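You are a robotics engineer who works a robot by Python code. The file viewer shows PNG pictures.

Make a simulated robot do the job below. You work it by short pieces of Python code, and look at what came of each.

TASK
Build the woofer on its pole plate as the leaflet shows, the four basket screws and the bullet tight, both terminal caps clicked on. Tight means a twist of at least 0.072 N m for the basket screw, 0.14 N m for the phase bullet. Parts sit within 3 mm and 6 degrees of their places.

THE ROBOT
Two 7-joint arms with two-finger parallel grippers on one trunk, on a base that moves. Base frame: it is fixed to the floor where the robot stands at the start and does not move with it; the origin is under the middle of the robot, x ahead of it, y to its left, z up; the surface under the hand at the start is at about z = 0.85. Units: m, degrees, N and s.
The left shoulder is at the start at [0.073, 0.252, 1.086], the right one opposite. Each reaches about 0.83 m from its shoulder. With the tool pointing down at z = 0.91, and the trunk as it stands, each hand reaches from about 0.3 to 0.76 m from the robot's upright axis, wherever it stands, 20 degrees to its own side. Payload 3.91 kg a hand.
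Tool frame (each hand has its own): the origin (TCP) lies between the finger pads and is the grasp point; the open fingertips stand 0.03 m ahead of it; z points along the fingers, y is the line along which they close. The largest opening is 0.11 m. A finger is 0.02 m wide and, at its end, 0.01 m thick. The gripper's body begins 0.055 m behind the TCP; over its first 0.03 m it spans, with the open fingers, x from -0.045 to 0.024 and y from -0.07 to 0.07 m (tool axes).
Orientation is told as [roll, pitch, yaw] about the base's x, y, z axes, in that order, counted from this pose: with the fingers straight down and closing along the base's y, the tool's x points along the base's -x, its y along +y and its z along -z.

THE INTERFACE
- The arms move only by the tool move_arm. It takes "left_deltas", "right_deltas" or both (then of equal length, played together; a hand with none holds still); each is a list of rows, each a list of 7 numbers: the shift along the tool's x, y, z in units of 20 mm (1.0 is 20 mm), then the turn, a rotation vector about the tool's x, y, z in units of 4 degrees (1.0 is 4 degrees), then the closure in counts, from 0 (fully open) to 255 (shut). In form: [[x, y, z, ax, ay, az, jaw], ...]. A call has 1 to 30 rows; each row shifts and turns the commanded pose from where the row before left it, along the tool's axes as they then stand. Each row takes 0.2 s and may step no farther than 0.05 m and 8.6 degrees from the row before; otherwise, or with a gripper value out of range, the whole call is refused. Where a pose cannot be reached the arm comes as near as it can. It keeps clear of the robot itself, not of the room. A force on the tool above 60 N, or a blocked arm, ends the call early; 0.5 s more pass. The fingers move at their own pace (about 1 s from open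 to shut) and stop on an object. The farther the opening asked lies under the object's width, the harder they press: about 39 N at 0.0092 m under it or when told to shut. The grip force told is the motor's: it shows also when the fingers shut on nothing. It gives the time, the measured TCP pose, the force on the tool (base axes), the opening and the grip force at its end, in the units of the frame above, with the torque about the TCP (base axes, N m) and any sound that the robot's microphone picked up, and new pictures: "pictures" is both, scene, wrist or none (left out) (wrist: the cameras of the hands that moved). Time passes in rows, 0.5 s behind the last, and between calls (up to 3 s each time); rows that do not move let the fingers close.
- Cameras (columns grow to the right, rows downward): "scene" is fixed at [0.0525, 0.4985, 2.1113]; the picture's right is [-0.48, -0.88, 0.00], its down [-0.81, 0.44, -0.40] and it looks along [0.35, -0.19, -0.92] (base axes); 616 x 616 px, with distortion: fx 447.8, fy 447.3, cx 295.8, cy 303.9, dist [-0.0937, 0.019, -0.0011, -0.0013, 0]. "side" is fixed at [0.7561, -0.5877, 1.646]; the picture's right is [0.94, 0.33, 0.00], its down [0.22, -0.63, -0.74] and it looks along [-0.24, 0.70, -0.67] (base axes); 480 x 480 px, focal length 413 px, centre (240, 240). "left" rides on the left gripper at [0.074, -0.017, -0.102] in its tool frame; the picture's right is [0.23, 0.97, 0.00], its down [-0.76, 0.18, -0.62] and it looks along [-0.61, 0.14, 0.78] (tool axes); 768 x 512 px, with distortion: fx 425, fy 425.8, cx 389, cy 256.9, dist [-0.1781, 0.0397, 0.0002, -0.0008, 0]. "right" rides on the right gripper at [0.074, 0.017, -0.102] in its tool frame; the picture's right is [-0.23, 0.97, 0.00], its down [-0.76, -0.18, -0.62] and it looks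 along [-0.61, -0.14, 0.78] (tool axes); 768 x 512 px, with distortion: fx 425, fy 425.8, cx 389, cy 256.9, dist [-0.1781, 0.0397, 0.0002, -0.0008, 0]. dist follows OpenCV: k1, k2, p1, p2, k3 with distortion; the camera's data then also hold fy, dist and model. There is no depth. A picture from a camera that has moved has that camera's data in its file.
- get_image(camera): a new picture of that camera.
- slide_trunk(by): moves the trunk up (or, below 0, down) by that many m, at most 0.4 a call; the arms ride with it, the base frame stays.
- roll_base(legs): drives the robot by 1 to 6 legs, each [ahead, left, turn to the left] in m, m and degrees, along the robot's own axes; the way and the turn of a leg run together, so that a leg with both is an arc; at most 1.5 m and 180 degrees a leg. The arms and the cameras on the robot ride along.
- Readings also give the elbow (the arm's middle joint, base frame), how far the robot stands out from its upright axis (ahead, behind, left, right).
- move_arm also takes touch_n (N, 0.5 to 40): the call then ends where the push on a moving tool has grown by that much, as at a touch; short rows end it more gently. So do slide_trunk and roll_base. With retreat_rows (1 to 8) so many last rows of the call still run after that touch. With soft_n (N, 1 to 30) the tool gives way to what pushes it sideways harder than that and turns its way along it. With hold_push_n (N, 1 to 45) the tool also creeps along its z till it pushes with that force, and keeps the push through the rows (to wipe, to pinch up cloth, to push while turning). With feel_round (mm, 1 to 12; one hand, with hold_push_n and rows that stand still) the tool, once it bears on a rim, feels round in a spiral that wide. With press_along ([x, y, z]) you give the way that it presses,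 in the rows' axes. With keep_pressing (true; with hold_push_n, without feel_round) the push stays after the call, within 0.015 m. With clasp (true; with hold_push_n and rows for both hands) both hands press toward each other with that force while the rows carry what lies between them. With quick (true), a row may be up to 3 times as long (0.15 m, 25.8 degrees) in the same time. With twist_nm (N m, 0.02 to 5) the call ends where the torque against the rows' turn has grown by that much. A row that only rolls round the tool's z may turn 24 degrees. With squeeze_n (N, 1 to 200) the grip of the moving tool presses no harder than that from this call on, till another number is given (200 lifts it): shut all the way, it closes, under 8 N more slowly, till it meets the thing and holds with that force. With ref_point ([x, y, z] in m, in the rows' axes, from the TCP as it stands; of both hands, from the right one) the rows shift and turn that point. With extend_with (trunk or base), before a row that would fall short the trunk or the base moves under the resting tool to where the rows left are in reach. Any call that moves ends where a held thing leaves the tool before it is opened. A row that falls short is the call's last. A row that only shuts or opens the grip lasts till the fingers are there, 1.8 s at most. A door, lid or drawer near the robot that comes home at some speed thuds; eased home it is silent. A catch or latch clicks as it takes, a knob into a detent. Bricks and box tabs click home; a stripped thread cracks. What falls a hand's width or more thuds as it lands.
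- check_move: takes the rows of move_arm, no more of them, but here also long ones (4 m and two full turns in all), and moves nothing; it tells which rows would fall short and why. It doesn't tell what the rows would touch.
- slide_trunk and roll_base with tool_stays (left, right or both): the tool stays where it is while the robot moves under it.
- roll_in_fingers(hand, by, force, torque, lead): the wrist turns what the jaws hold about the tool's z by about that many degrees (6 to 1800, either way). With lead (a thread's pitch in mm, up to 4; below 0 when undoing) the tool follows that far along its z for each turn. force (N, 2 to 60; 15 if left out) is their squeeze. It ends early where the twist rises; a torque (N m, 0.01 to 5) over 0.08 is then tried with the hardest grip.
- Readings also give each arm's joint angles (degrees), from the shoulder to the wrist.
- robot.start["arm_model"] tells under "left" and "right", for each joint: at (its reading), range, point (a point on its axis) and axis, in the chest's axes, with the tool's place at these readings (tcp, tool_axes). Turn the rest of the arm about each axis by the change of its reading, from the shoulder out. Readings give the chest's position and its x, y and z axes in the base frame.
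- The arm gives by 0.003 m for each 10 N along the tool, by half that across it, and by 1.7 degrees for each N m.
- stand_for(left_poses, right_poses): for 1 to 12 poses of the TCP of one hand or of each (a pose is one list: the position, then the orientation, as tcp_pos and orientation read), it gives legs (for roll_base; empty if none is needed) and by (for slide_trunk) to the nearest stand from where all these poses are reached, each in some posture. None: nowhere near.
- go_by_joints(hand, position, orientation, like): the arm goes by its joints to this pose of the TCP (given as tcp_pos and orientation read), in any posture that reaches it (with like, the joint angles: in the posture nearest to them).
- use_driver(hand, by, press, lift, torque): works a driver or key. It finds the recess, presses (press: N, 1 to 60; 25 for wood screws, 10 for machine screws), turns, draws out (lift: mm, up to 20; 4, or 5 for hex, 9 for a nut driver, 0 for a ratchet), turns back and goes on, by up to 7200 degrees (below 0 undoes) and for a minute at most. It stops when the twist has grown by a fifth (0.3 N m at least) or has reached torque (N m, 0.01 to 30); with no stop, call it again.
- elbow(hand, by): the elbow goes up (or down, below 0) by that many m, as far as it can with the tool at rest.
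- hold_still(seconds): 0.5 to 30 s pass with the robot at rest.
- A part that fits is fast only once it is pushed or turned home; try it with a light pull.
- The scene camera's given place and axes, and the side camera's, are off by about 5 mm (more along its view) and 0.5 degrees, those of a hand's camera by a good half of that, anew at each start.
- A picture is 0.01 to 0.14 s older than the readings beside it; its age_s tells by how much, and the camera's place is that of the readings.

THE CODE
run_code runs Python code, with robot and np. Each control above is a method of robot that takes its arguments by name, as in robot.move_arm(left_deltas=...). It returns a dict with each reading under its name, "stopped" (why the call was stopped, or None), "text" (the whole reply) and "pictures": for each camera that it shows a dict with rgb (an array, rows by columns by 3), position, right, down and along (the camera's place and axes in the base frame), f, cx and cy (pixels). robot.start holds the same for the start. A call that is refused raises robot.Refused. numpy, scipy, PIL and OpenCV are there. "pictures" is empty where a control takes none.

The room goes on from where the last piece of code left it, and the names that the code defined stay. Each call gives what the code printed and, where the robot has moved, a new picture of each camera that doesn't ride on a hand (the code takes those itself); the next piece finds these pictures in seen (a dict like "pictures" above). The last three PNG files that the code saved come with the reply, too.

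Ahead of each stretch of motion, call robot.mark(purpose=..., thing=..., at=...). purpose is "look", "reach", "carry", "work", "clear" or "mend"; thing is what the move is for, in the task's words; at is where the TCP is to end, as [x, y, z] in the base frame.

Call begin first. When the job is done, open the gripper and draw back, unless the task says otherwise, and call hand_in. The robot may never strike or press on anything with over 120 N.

Request:
begin()

```text
The code runs in /workdir/runs/start0.
t: 0.0
left_tcp_pos: [0.4061, 0.1489, 1.1113]
left_orientation: [-0.1, 0.0, 0.1]
left_force: [0.0, 0.5, 0.5]
left_ft_torque: [0.02, -0.03, -0.02]
left_finger_gap: 0.1099
left_grip_force: 0.1
left_joint angles: [143.8, 37.4, -78.0, 111.6, 117.6, -106.2, 80.3]
left_elbow: [0.332, 0.4306, 1.2041]
right_tcp_pos: [0.4896, -0.1573, 1.1205]
right_orientation: [0.0, 0.0, -0.1]
right_force: [-0.7, -0.3, 0.5]
right_ft_torque: [0.01, 0.01, -0.01]
right_finger_gap: 0.1099
right_grip_force: 0.0
right_joint angles: [135.5, 31.4, -71.0, 93.6, -74.4, 115.2, -112.1]
right_elbow: [0.3606, -0.4034, 1.1726]
trunk travel left (down, up): [-0.35, 0.164]
robot x, y, heading: [-0.0009, 0.0022, 0.2]
stands out: [0.538, 0.306, 0.499, 0.476]
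chest position: [0.056, -0.001, 1.0968]
chest axes: [[0.8595, 0.0, -0.5112], [0.0, 1.0, 0.0], [0.5112, 0.0, 0.8595]]
at 0 s; pictures: scene, side
```

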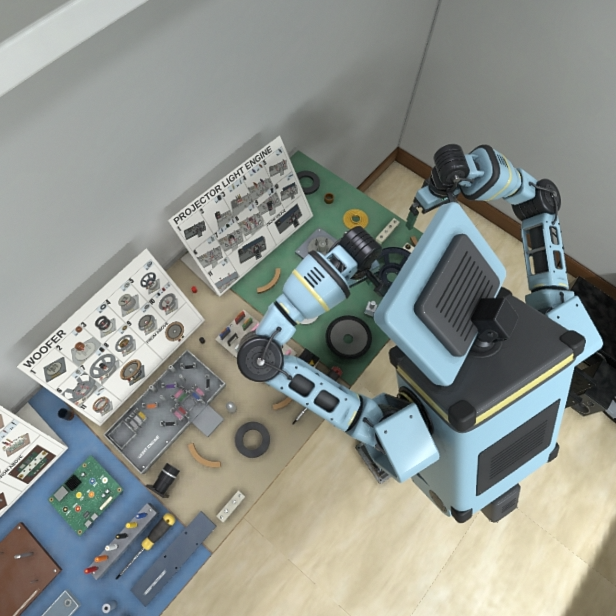

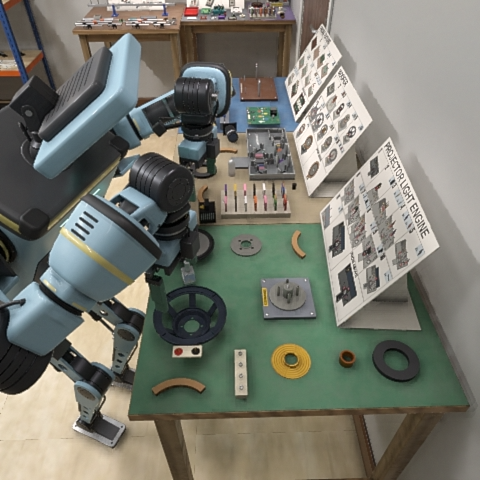

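```python
import numpy as np, cv2, os
from PIL import Image
print(os.getcwd())
print(robot.start.keys())
pics={}
for c in ['scene','side','left','right']:
    r=robot.get_image(camera=c)
    p=r['pictures'][c]
    pics[c]=p
    Image.fromarray(p['rgb']).save(f'{c}0.png')
    print(c,{k:v for k,v in p.items() if k!='rgb'})
print(robot.start['arm_model'])
```

```text
/workdir/runs/start0
dict_keys(['stopped', 'text', 't', 'left_tcp_pos', 'left_orientation', 'left_force', 'left_ft_torque', 'left_finger_gap', 'left_grip_force', 'left_joint angles', 'left_elbow', 'right_tcp_pos', 'right_orientation', 'right_force', 'right_ft_torque', 'right_finger_gap', 'right_grip_force', 'right_joint angles', 'right_elbow', 'trunk travel left (down, up)', 'robot x, y, heading', 'stands out', 'chest position', 'chest axes', 'pictures', 'arm_model'])
scene {'position': array([0.0525, 0.4985, 2.1113]), 'right': array([-0.48  , -0.8773,  0.    ]), 'down': array([-0.8059,  0.441 , -0.3951]), 'along': array([ 0.3466, -0.1896, -0.9186]), 'f': 447.8, 'cx': 295.8, 'cy': 303.9, 'fy': 447.3, 'dist': array([-0.0937,  0.019 , -0.0011, -0.0013,  0.    ]), 'model': 'radial', 'age_s': 0.021}
side {'position': array([ 0.7561, -0.5877,  1.646 ]), 'right': array([0.944 , 0.3301, 0.    ]), 'down': array([ 0.2218, -0.6344, -0.7405]), 'along': array([-0.2444,  0.699 , -0.6721]), 'f': 412.7, 'cx': 240.0, 'cy': 240.0, 'age_s': 0.048}
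left {'position': array([0.3331, 0.1306, 1.2128]), 'right': array([-0.2297,  0.9733, -0.0011]), 'down': array([0.7603, 0.1801, 0.6241]), 'along': array([ 0.6076,  0.1425, -0.7813]), 'f': 425.0, 'cx': 389.0, 'cy': 256.9, 'fy': 425.8, 'dist': array([-0.1781,  0.0397,  0.0002, -0.0008,  0.    ]), 'model': 'radial', 'age_s': 0.037}
right {'position': array([ 0.418 , -0.14  ,  1.2221]), 'right': array([2.279e-01, 9.737e-01, 4.000e-04]), 'down': array([ 0.7607, -0.1783,  0.6241]), 'along': array([ 0.6078, -0.1419, -0.7813]), 'f': 425.0, 'cx': 389.0, 'cy': 256.9, 'fy': 425.8, 'dist': array([-0.1781,  0.0397,  0.0002, -0.0008,  0.    ]), 'model': 'radial', 'age_s': 0.049}
{'left': {'at': [143.76, 37.39, -78.01, 111.64, 117.58, -106.17, 80.31], 'range': [[-66.0, 170.0], [-23.0, 147.0], [-147.0, 147.0], [2.0, 144.0], [-164.0, 164.0], [-115.0, 115.0], [-172.0, 172.0]], 'point': [[0.02, 0.182, 0.0], [0.02, 0.252, 0.0], [0.0669, 0.3126, 0.064], [0.1818, 0.4308, 0.2313], [0.1967, 0.3461, 0.2876], [0.1962, 0.1484, 0.3551], [0.2243, 0.1484, 0.3079]], 'axis': [[0.0, -1.0, 0.0], [-0.8065, 0.0, 0.5912], [-0.4697, -0.6072, -0.6408], [0.8635, -0.165, -0.4766], [0.0025, 0.9464, -0.3231], [-0.8468, -0.1698, -0.504], [-0.5115, 0.0005, 0.8593]], 'slides': [False, False, False, False, False, False, False], 'tcp': [0.2934, 0.1483, 0.1919], 'tool_axes': [[-0.8593, -0.0016, -0.5115], [-0.0011, 1.0, -0.0012], [0.5115, -0.0005, -0.8593]]}, 'right': {'at': [135.46, 31.37, -71.0, 93.63, -74.35, 115.16, -112.1], 'range': [[-66.0, 170.0], [-23.0, 147.0], [-147.0, 147.0], [2.0, 144.0], [-164.0, 164.0], [-115.0, 115.0], [-172.0, 172.0]], 'point': [[0.02, -0.182, 0.0], [0.02, -0.252, 0.0], [0.0798, -0.304, 0.0608], [0.2227, -0.401, 0.2199], [0.2482, -0.3327, 0.2922], [0.2639, -0.1575, 0.4049], [0.2921, -0.1575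, 0.3577]], 'axis': [[0.0, -1.0, 0.0], [0.7127, 0.0, -0.7015], [0.5989, -0.5206, 0.6085], [-0.7928, -0.2779, 0.5425], [0.0751, 0.8387, 0.5394], [-0.7963, 0.3761, -0.4738], [0.5113, 0.0, -0.8594]], 'slides': [False, False, False, False, False, False, False], 'tcp': [0.3611, -0.1575, 0.2416], 'tool_axes': [[-0.8594, -0.0001, -0.5113], [-0.0001, 1.0, -0.0001], [0.5113, 0.0, -0.8594]]}}
at 0 s; pictures: side0.png, left0.png, right0.png
```

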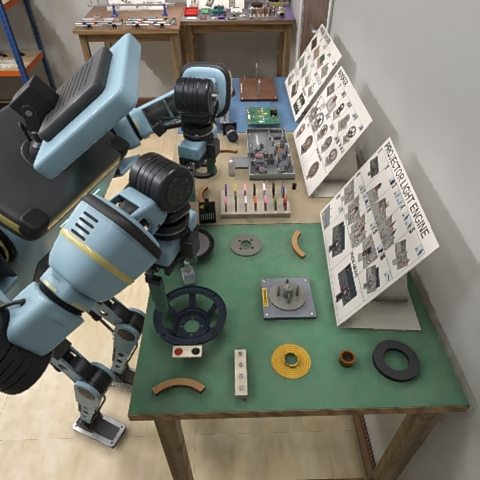

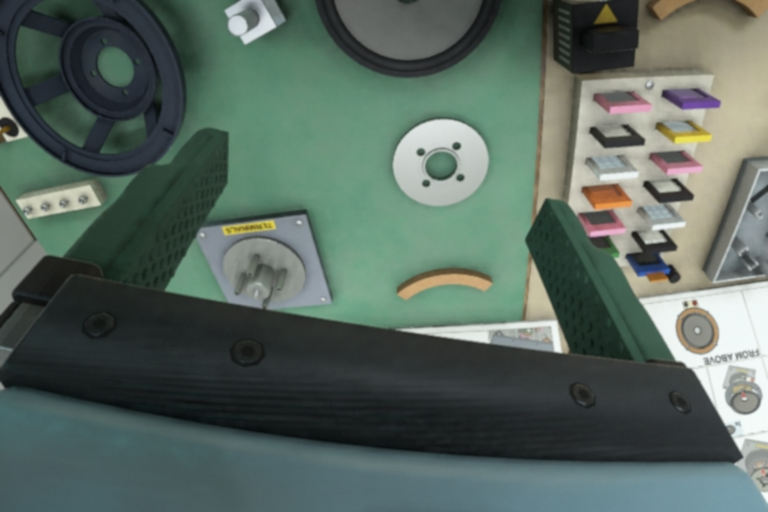

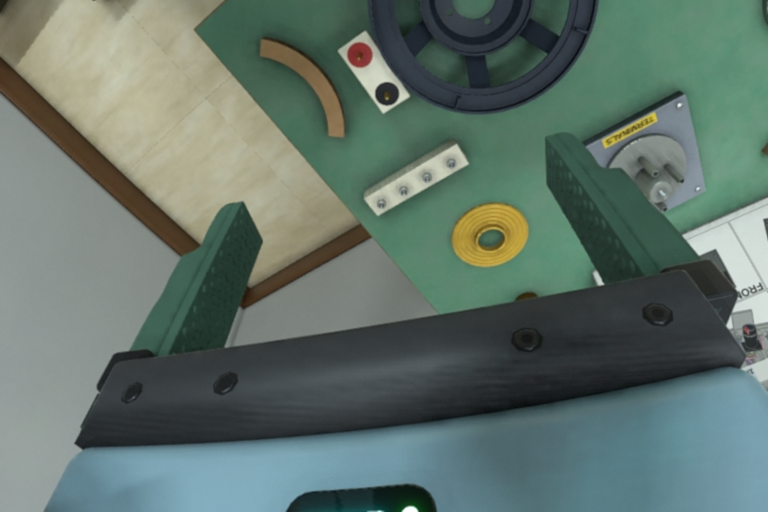

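```python
def crop(img,x0,y0,x1,y1,s,name):
    c=img[y0:y1,x0:x1]
    c=cv2.resize(c,None,fx=s,fy=s,interpolation=cv2.INTER_CUBIC)
    Image.fromarray(c).save(name)
crop(pics['scene']['rgb'],10,240,220,440,5,'a.png')
crop(pics['side']['rgb'],120,170,480,430,3.5,'b.png')
crop(pics['scene']['rgb'],180,130,440,450,3.5,'c.png')
```

```text
at 0 s; pictures: a.png, b.png, c.png
```

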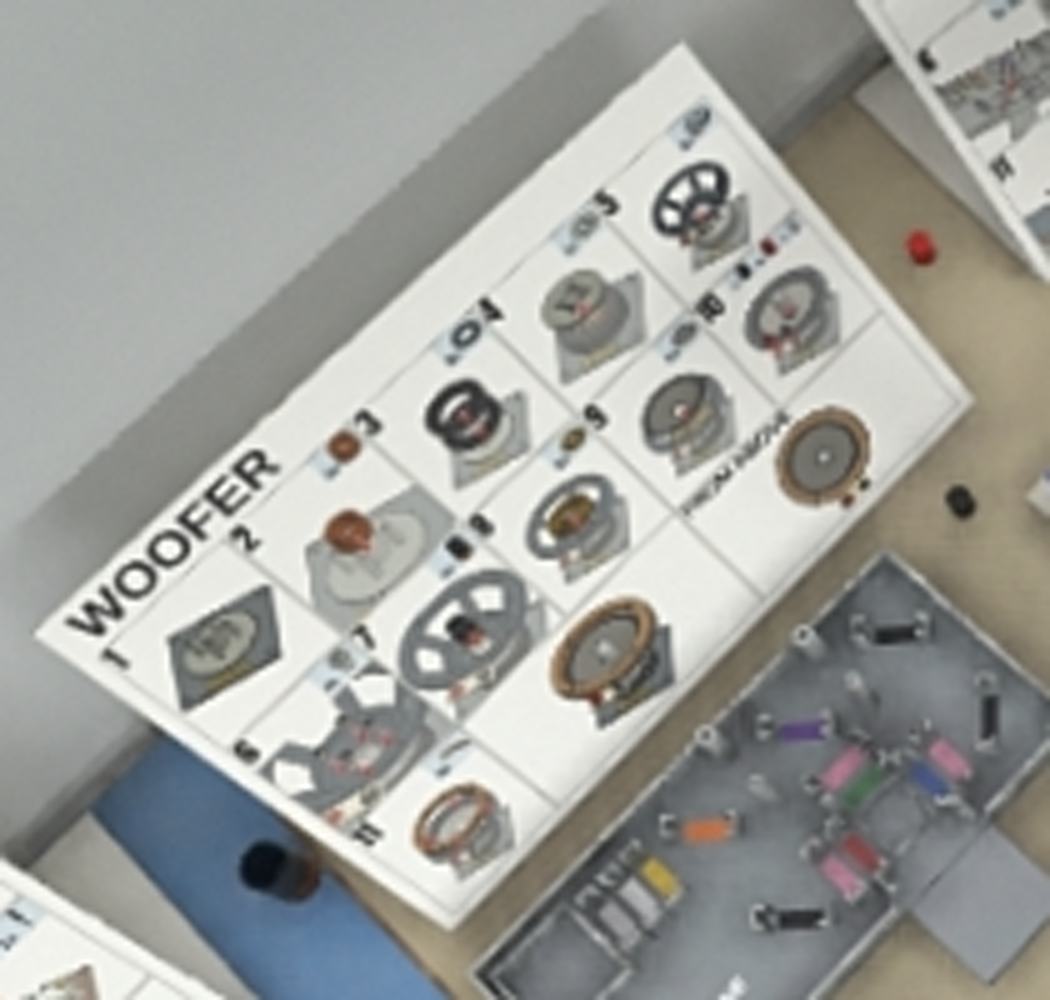

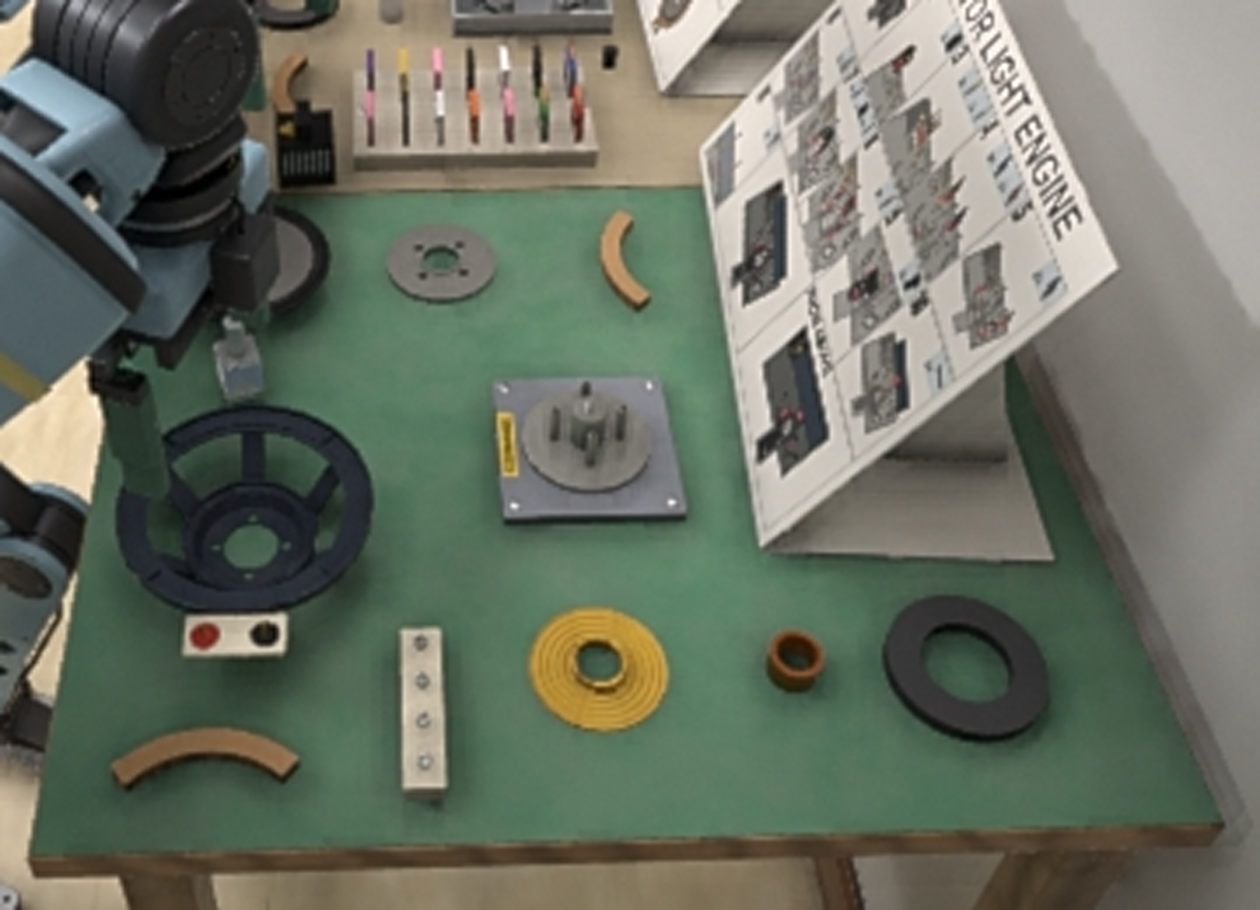

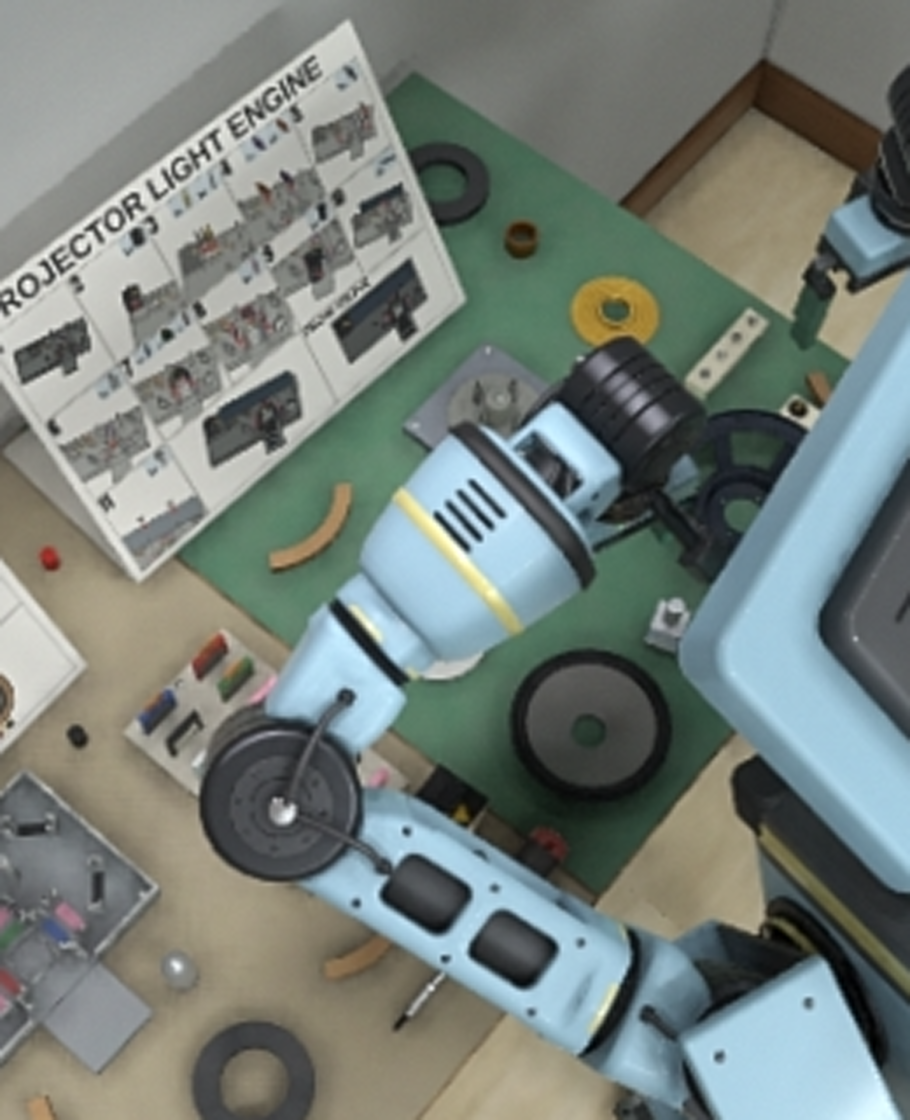

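```python
from scipy.spatial.transform import Rotation as Rot
def Kd(p):
    K=np.array([[p['f'],0,p['cx']],[0,p.get('fy',p['f']),p['cy']],[0,0,1.]])
    d=np.array(p.get('dist',np.zeros(5)),float)
    return K,d
def camR(p):
    R=np.array([p['right'],p['down'],p['along']],float)
    u,s,vt=np.linalg.svd(R); return u@vt
def proj(p,P):
    P=np.atleast_2d(np.array(P,float)); K,d=Kd(p)
    Q=(P-p['position'])@camR(p).T
    x=Q[:,0]/Q[:,2]; y=Q[:,1]/Q[:,2]; r2=x*x+y*y
    k=1+d[0]*r2+d[1]*r2**2+d[4]*r2**3
    xd=x*k+2*d[2]*x*y+d[3]*(r2+2*x*x); yd=y*k+d[2]*(r2+2*y*y)+2*d[3]*x*y
    return np.stack([K[0,0]*xd+K[0,2],K[1,1]*yd+K[1,2]],1)
def ray(p,uv):
    K,d=Kd(p); uv=np.atleast_2d(np.array(uv,float))
    n=cv2.undistortPointsIter(uv.reshape(-1,1,2),K,d,None,None,(cv2.TERM_CRITERIA_COUNT|cv2.TERM_CRITERIA_EPS,50,1e-9)).reshape(-1,2)
    v=np.c_[n,np.ones(len(n))]@camR(p)
    return v/np.linalg.norm(v,axis=1)[:,None]
def hit(p,uv,z):
    v=ray(p,uv); t=(z-p['position'][2])/v[:,2]
    return p['position']+v*t[:,None]
def tri(obs):
    A=np.zeros((3,3)); b=np.zeros(3)
    for p,uv in obs:
        v=ray(p,uv)[0]; M=np.eye(3)-np.outer(v,v); A+=M; b+=M@p['position']
    X=np.linalg.solve(A,b)
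    return X,[np.round(proj(p,X)[0]-uv,1) for p,uv in obs]
def avg(c,n=8):
    acc=0
    for i in range(n):
        p=robot.get_image(camera=c)['pictures'][c]; acc=acc+p['rgb'].astype(np.float32)
    p=dict(p); p['rgbf']=acc/n; p['rgb']=np.clip(acc/n+.5,0,255).astype(np.uint8); return p
def plane_view(p,O,U,V,w,h,interp=cv2.INTER_CUBIC):
    jj,ii=np.meshgrid(np.arange(w),np.arange(h))
    P=np.array(O)+jj.reshape(-1,1)*np.array(U)+ii.reshape(-1,1)*np.array(V)
    uv=proj(p,P).astype(np.float32)
    return cv2.remap(p['rgb'],uv[:,0].reshape(h,w),uv[:,1].reshape(h,w),interp)
S0=avg('scene',12); D0=avg('side',12); L0=avg('left',6); R0=avg('right',6)
src=np.float32([[10+35/5,240+633/5],[10+683/5,240+41/5],[10+974/5,240+402/5],[10+450/5,240+928/5]])
dst=np.float32([[0,0],[1400,0],[1400,1000],[0,1000]])
H=cv2.getPerspectiveTransform(src,dst)
w=cv2.warpPerspective(S0['rgb'],H,(1400,1000),flags=cv2.INTER_LANCZOS4)
b=cv2.GaussianBlur(w,(0,0),6); w2=cv2.addWeighted(w,1.7,b,-0.7,0)
Image.fromarray(w2).save('a.png')
def topview(p,z,x0,x1,y0,y1,res,name=None,grid=0.05):
    w=int(round((y1-y0)/res)); h=int(round((x1-x0)/res))
    im=plane_view(p,[x1,y1,z],[0,-res,0],[-res,0,0],w,h).copy()
    if grid:
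        for x in np.arange(np.ceil(x0/grid)*grid,x1,grid):
            r=int(round((x1-x)/res)); cv2.line(im,(0,r),(12,r),(255,0,0),1); cv2.putText(im,f'{x:.3f}'.rstrip('0'),(14,r+4),0,0.4,(255,255,0),1)
        for y in np.arange(np.ceil(y0/grid)*grid,y1,grid):
            c=int(round((y1-y)/res)); cv2.line(im,(c,0),(c,12),(255,0,0),1); cv2.putText(im,f'{y:.3f}'.rstrip('0'),(c-14,24),0,0.4,(255,255,0),1)
    if name: Image.fromarray(im).save(name)
    return im
topview(S0,0.85,0.1,1.1,-0.4,1.2,0.001,'b.png',0.1)
topview(D0,0.85,0.1,1.1,-0.4,1.2,0.001,'c.png',0.1)
```

```text
at 0 s; pictures: a.png, b.png, c.png
```

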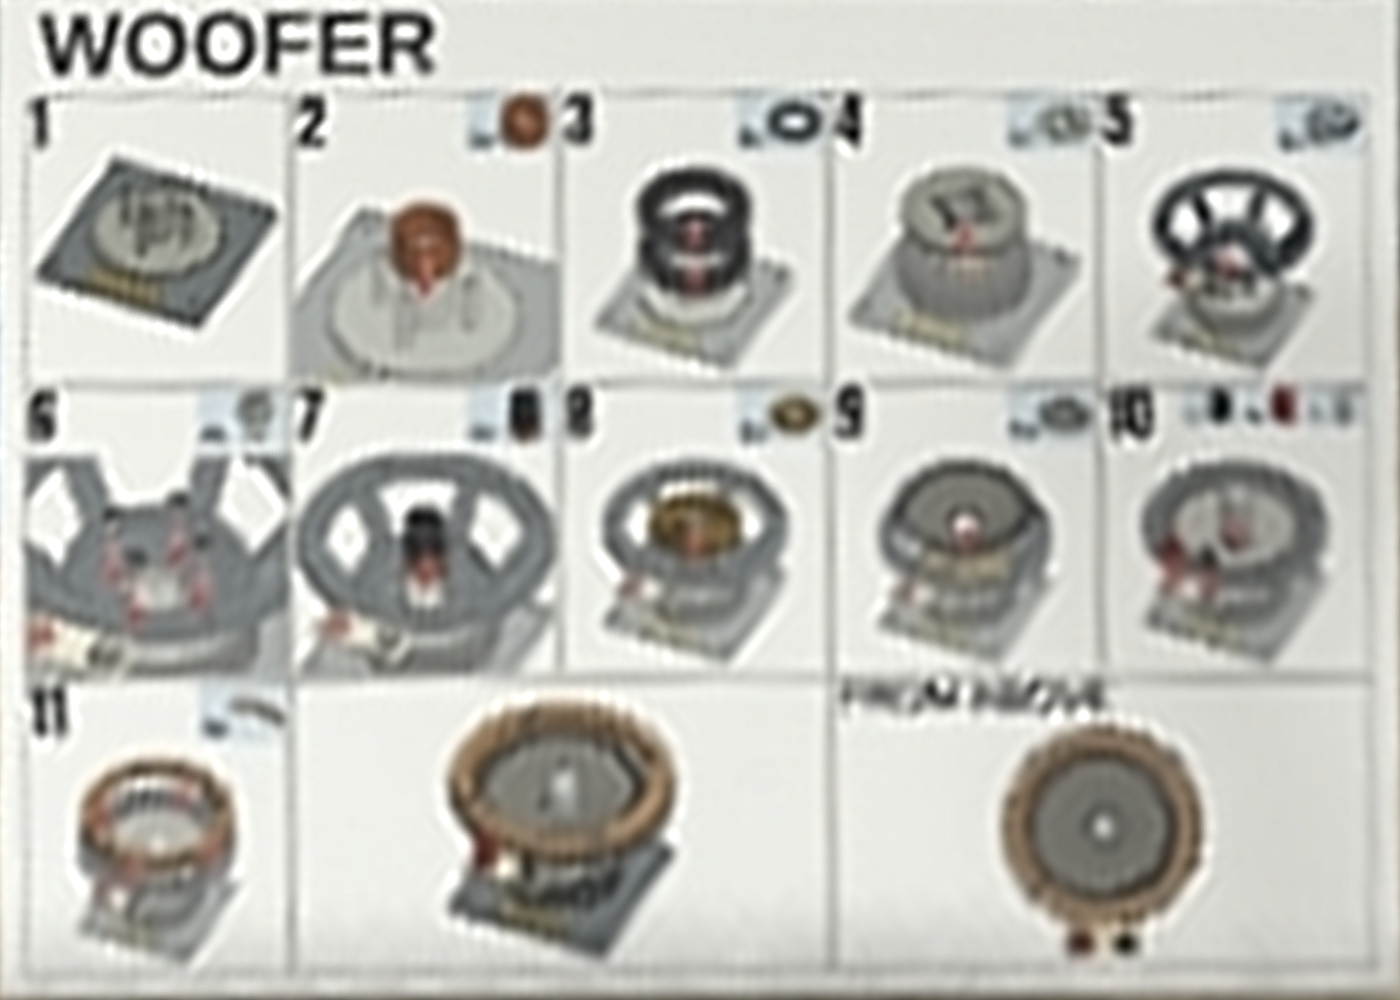

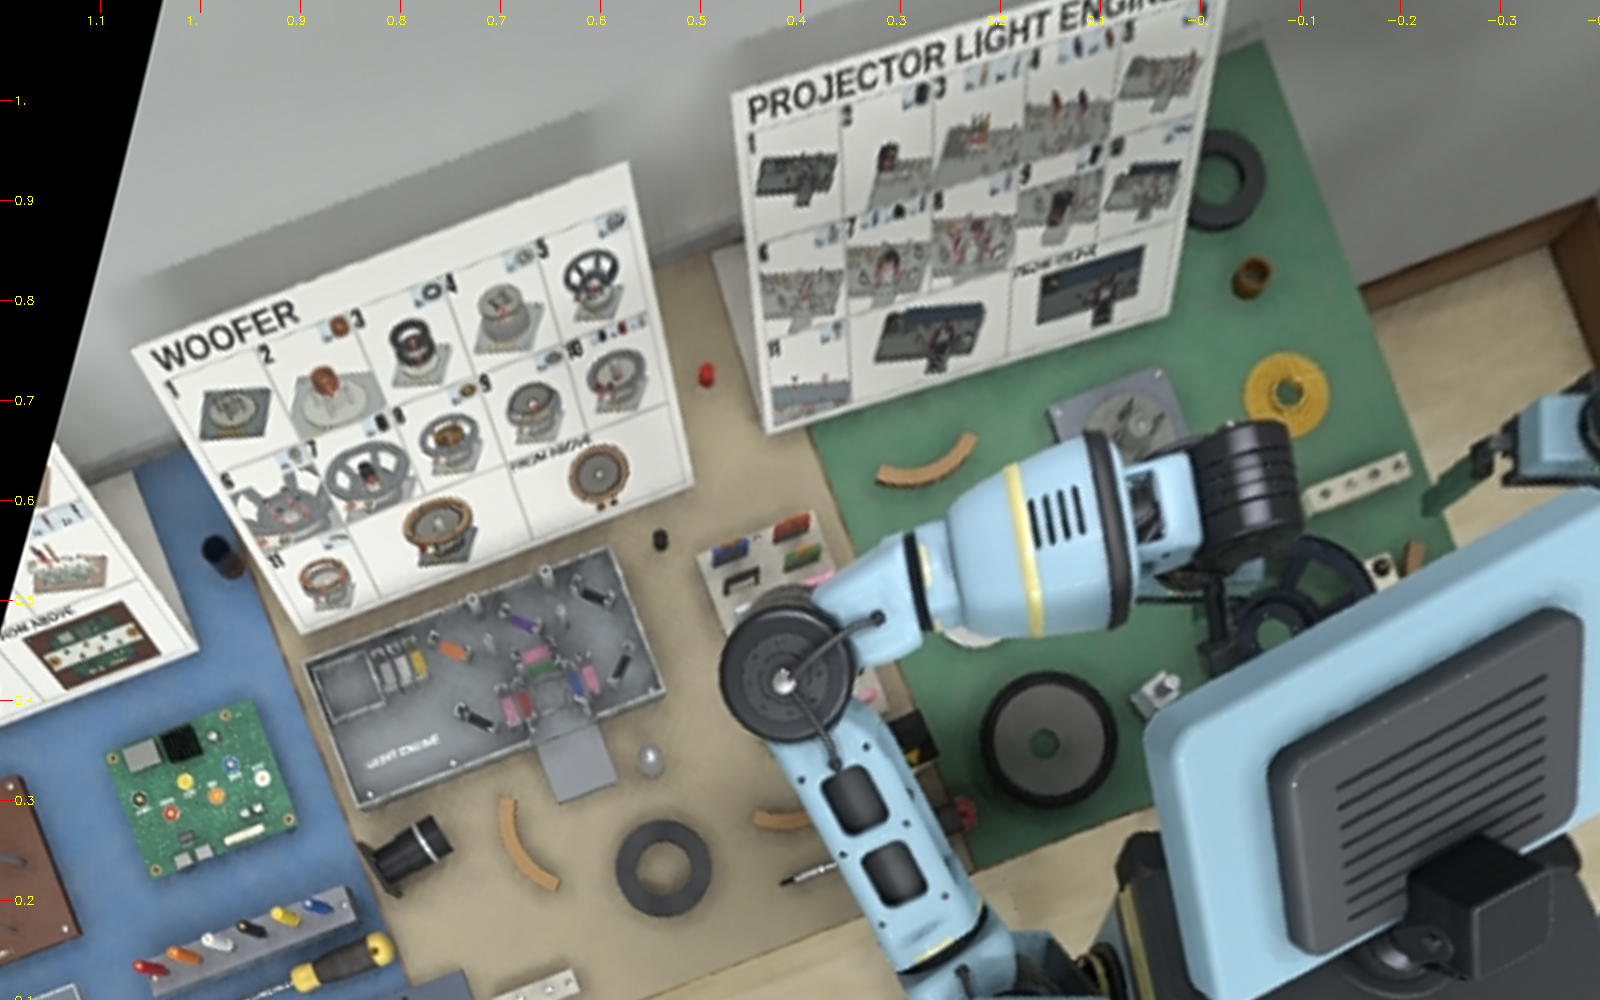

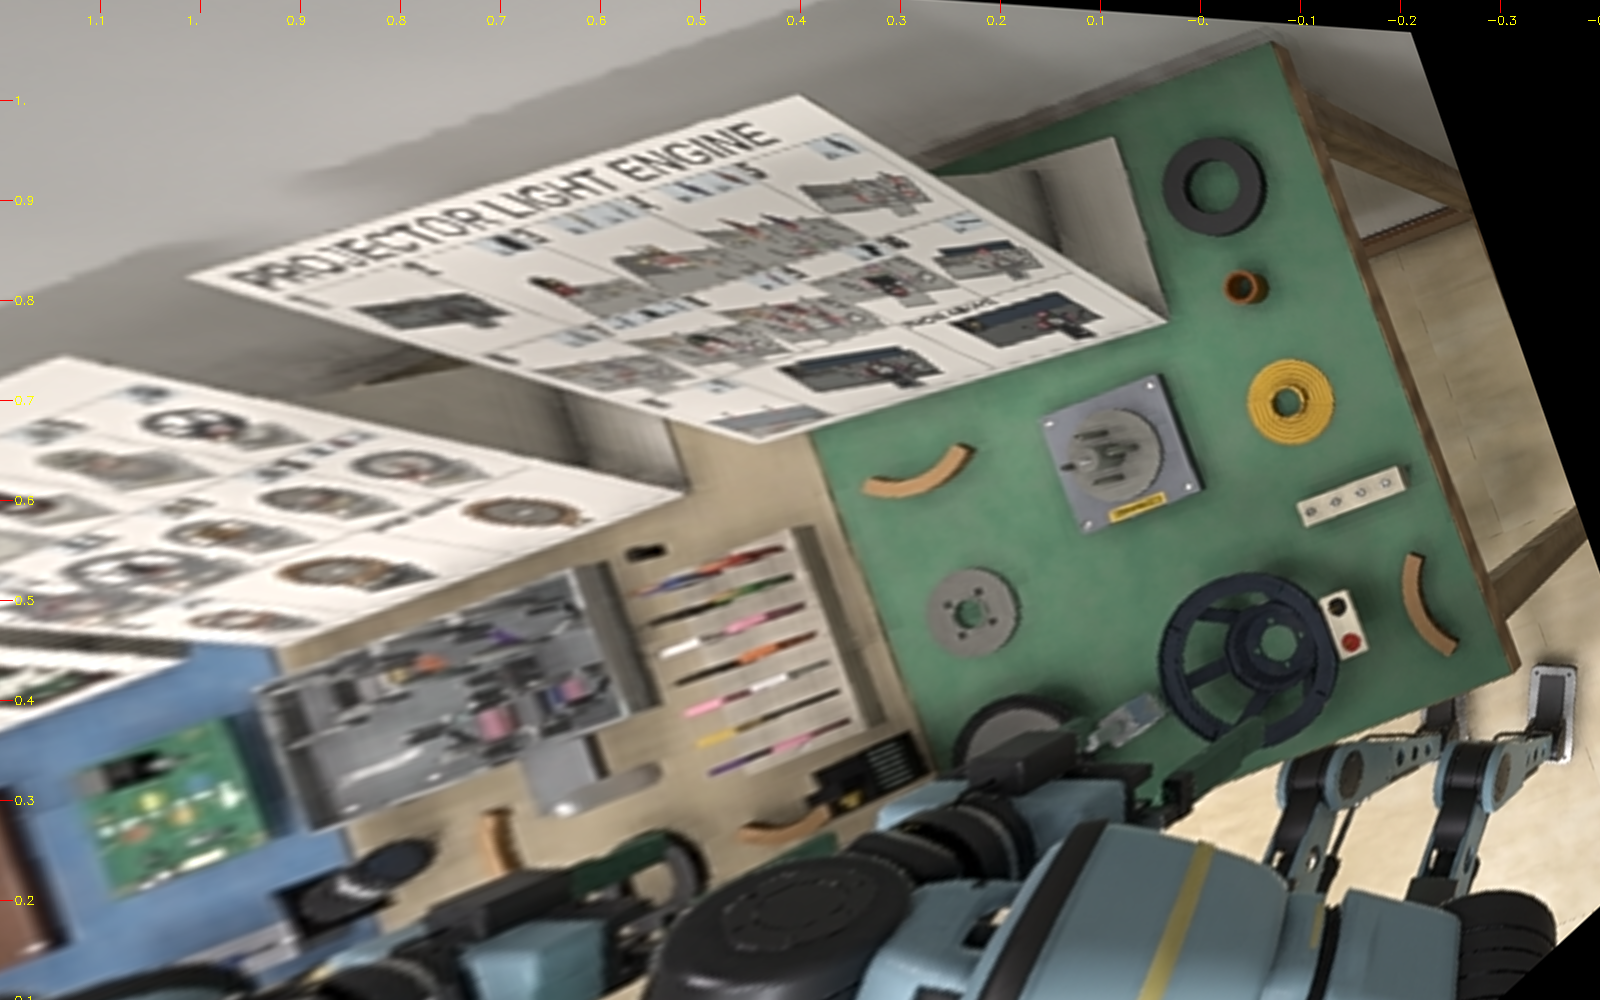

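```python
crop(L0['rgb'],0,0,520,320,2.8,'a.png')
crop(R0['rgb'],240,0,768,320,2.8,'b.png')
crop(S0['rgb'],30,330,400,616,4,'c.png')
```

```text
at 0 s; pictures: a.png, b.png, c.png
```

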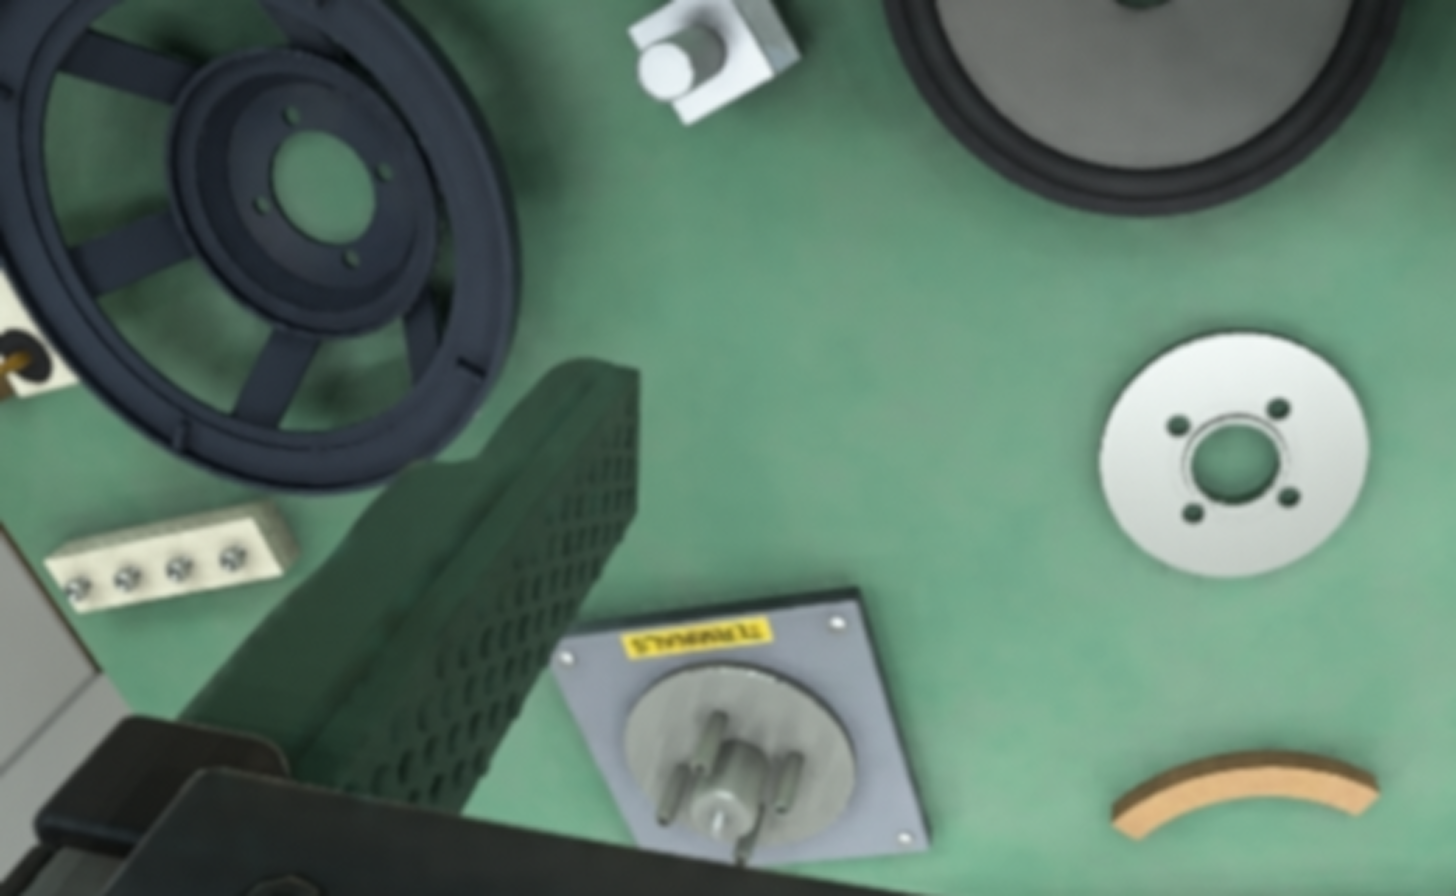

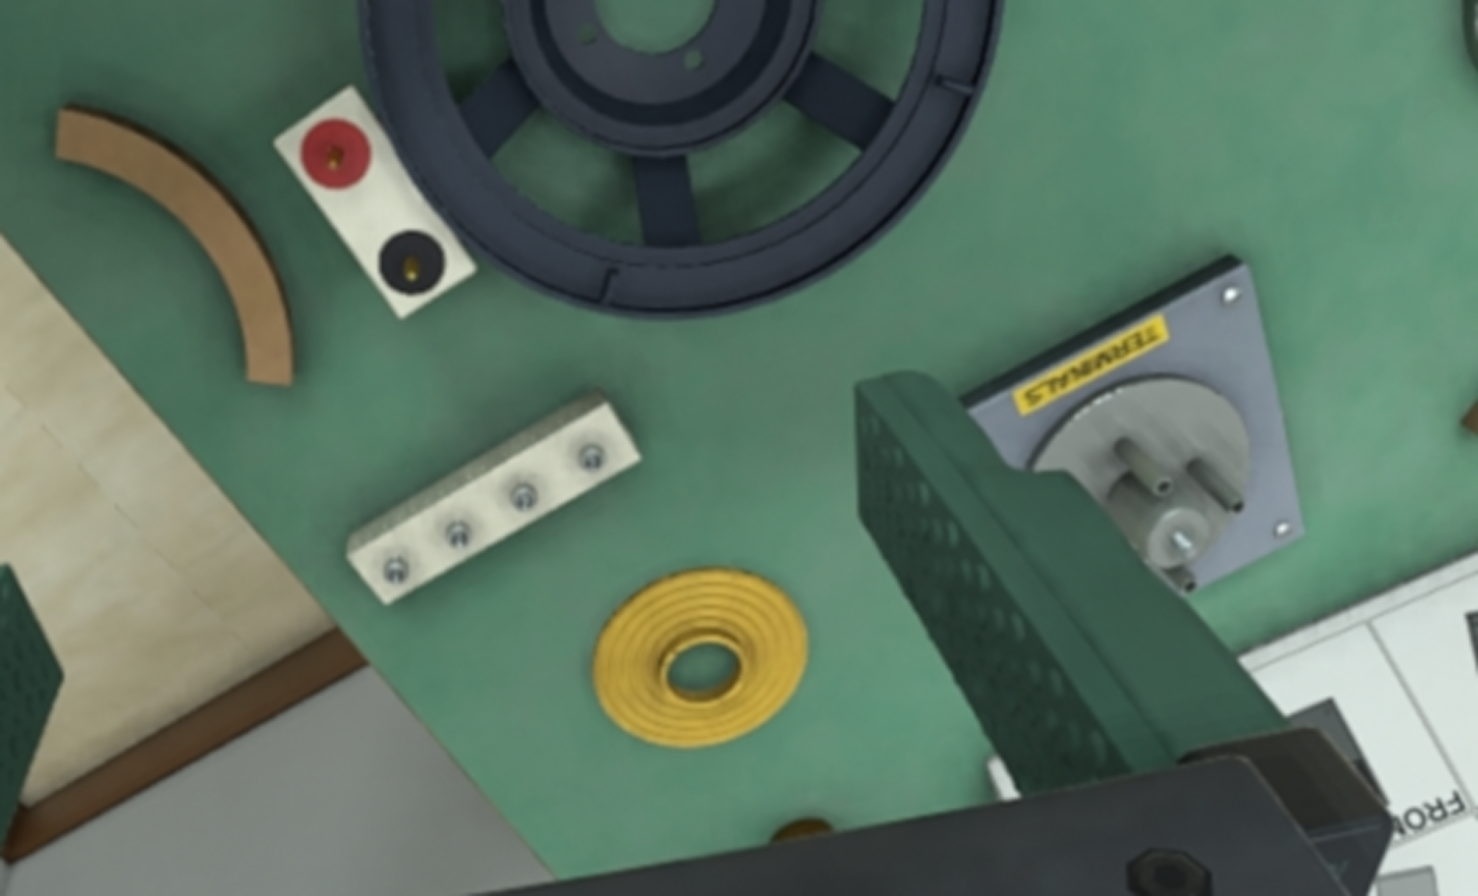

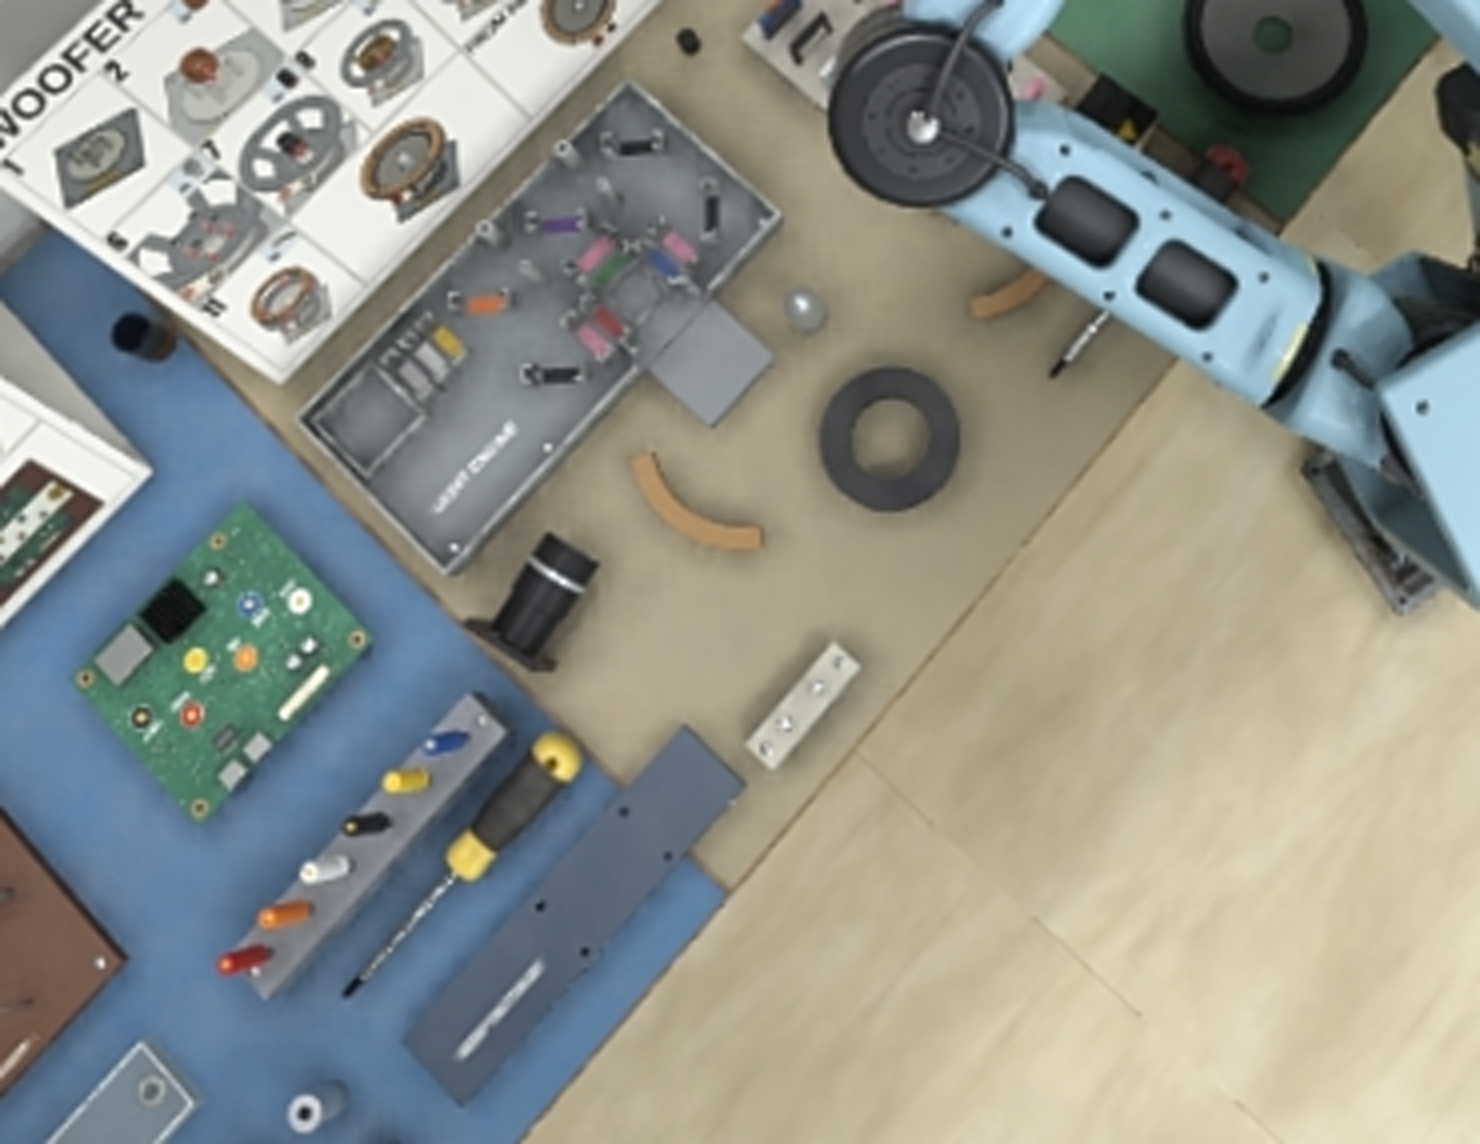

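```python
r=robot.get_image(camera='right')
print(r.keys()); print(r['text'])
print(robot.start['text'][:200])
print([m for m in dir(robot) if not m.startswith('_')])
print(hit(S0,[[399,149],[395,156],[552,212]],0.0))
# plate corner rivets
crop(D0['rgb'],250,265,330,330,12,'a.png')
crop(S0['rgb'],285,220,345,275,14,'b.png')
crop(D0['rgb'],180,170,300,270,9,'c.png')
```

```text
dict_keys(['stopped', 'text', 'taken', 'pictures'])
taken
t: 0.0
left_tcp_pos: [0.4061, 0.1489, 1.1113]
left_orientation: [-0.1, 0.0, 0.1]
left_force: [0.0, 0.5, 0.5]
left_ft_torque: [0.02, -0.03, -0.02]
left_finger_gap: 0.1099
left_grip_force: 0.1
left_join
['Refused', 'start']
[[ 1.45389697 -0.99186425  0.        ]
 [ 1.41913664 -0.93810706  0.        ]
 [ 0.641712   -1.53541041  0.        ]]
at 0 s; pictures: a.png, b.png, c.png
```

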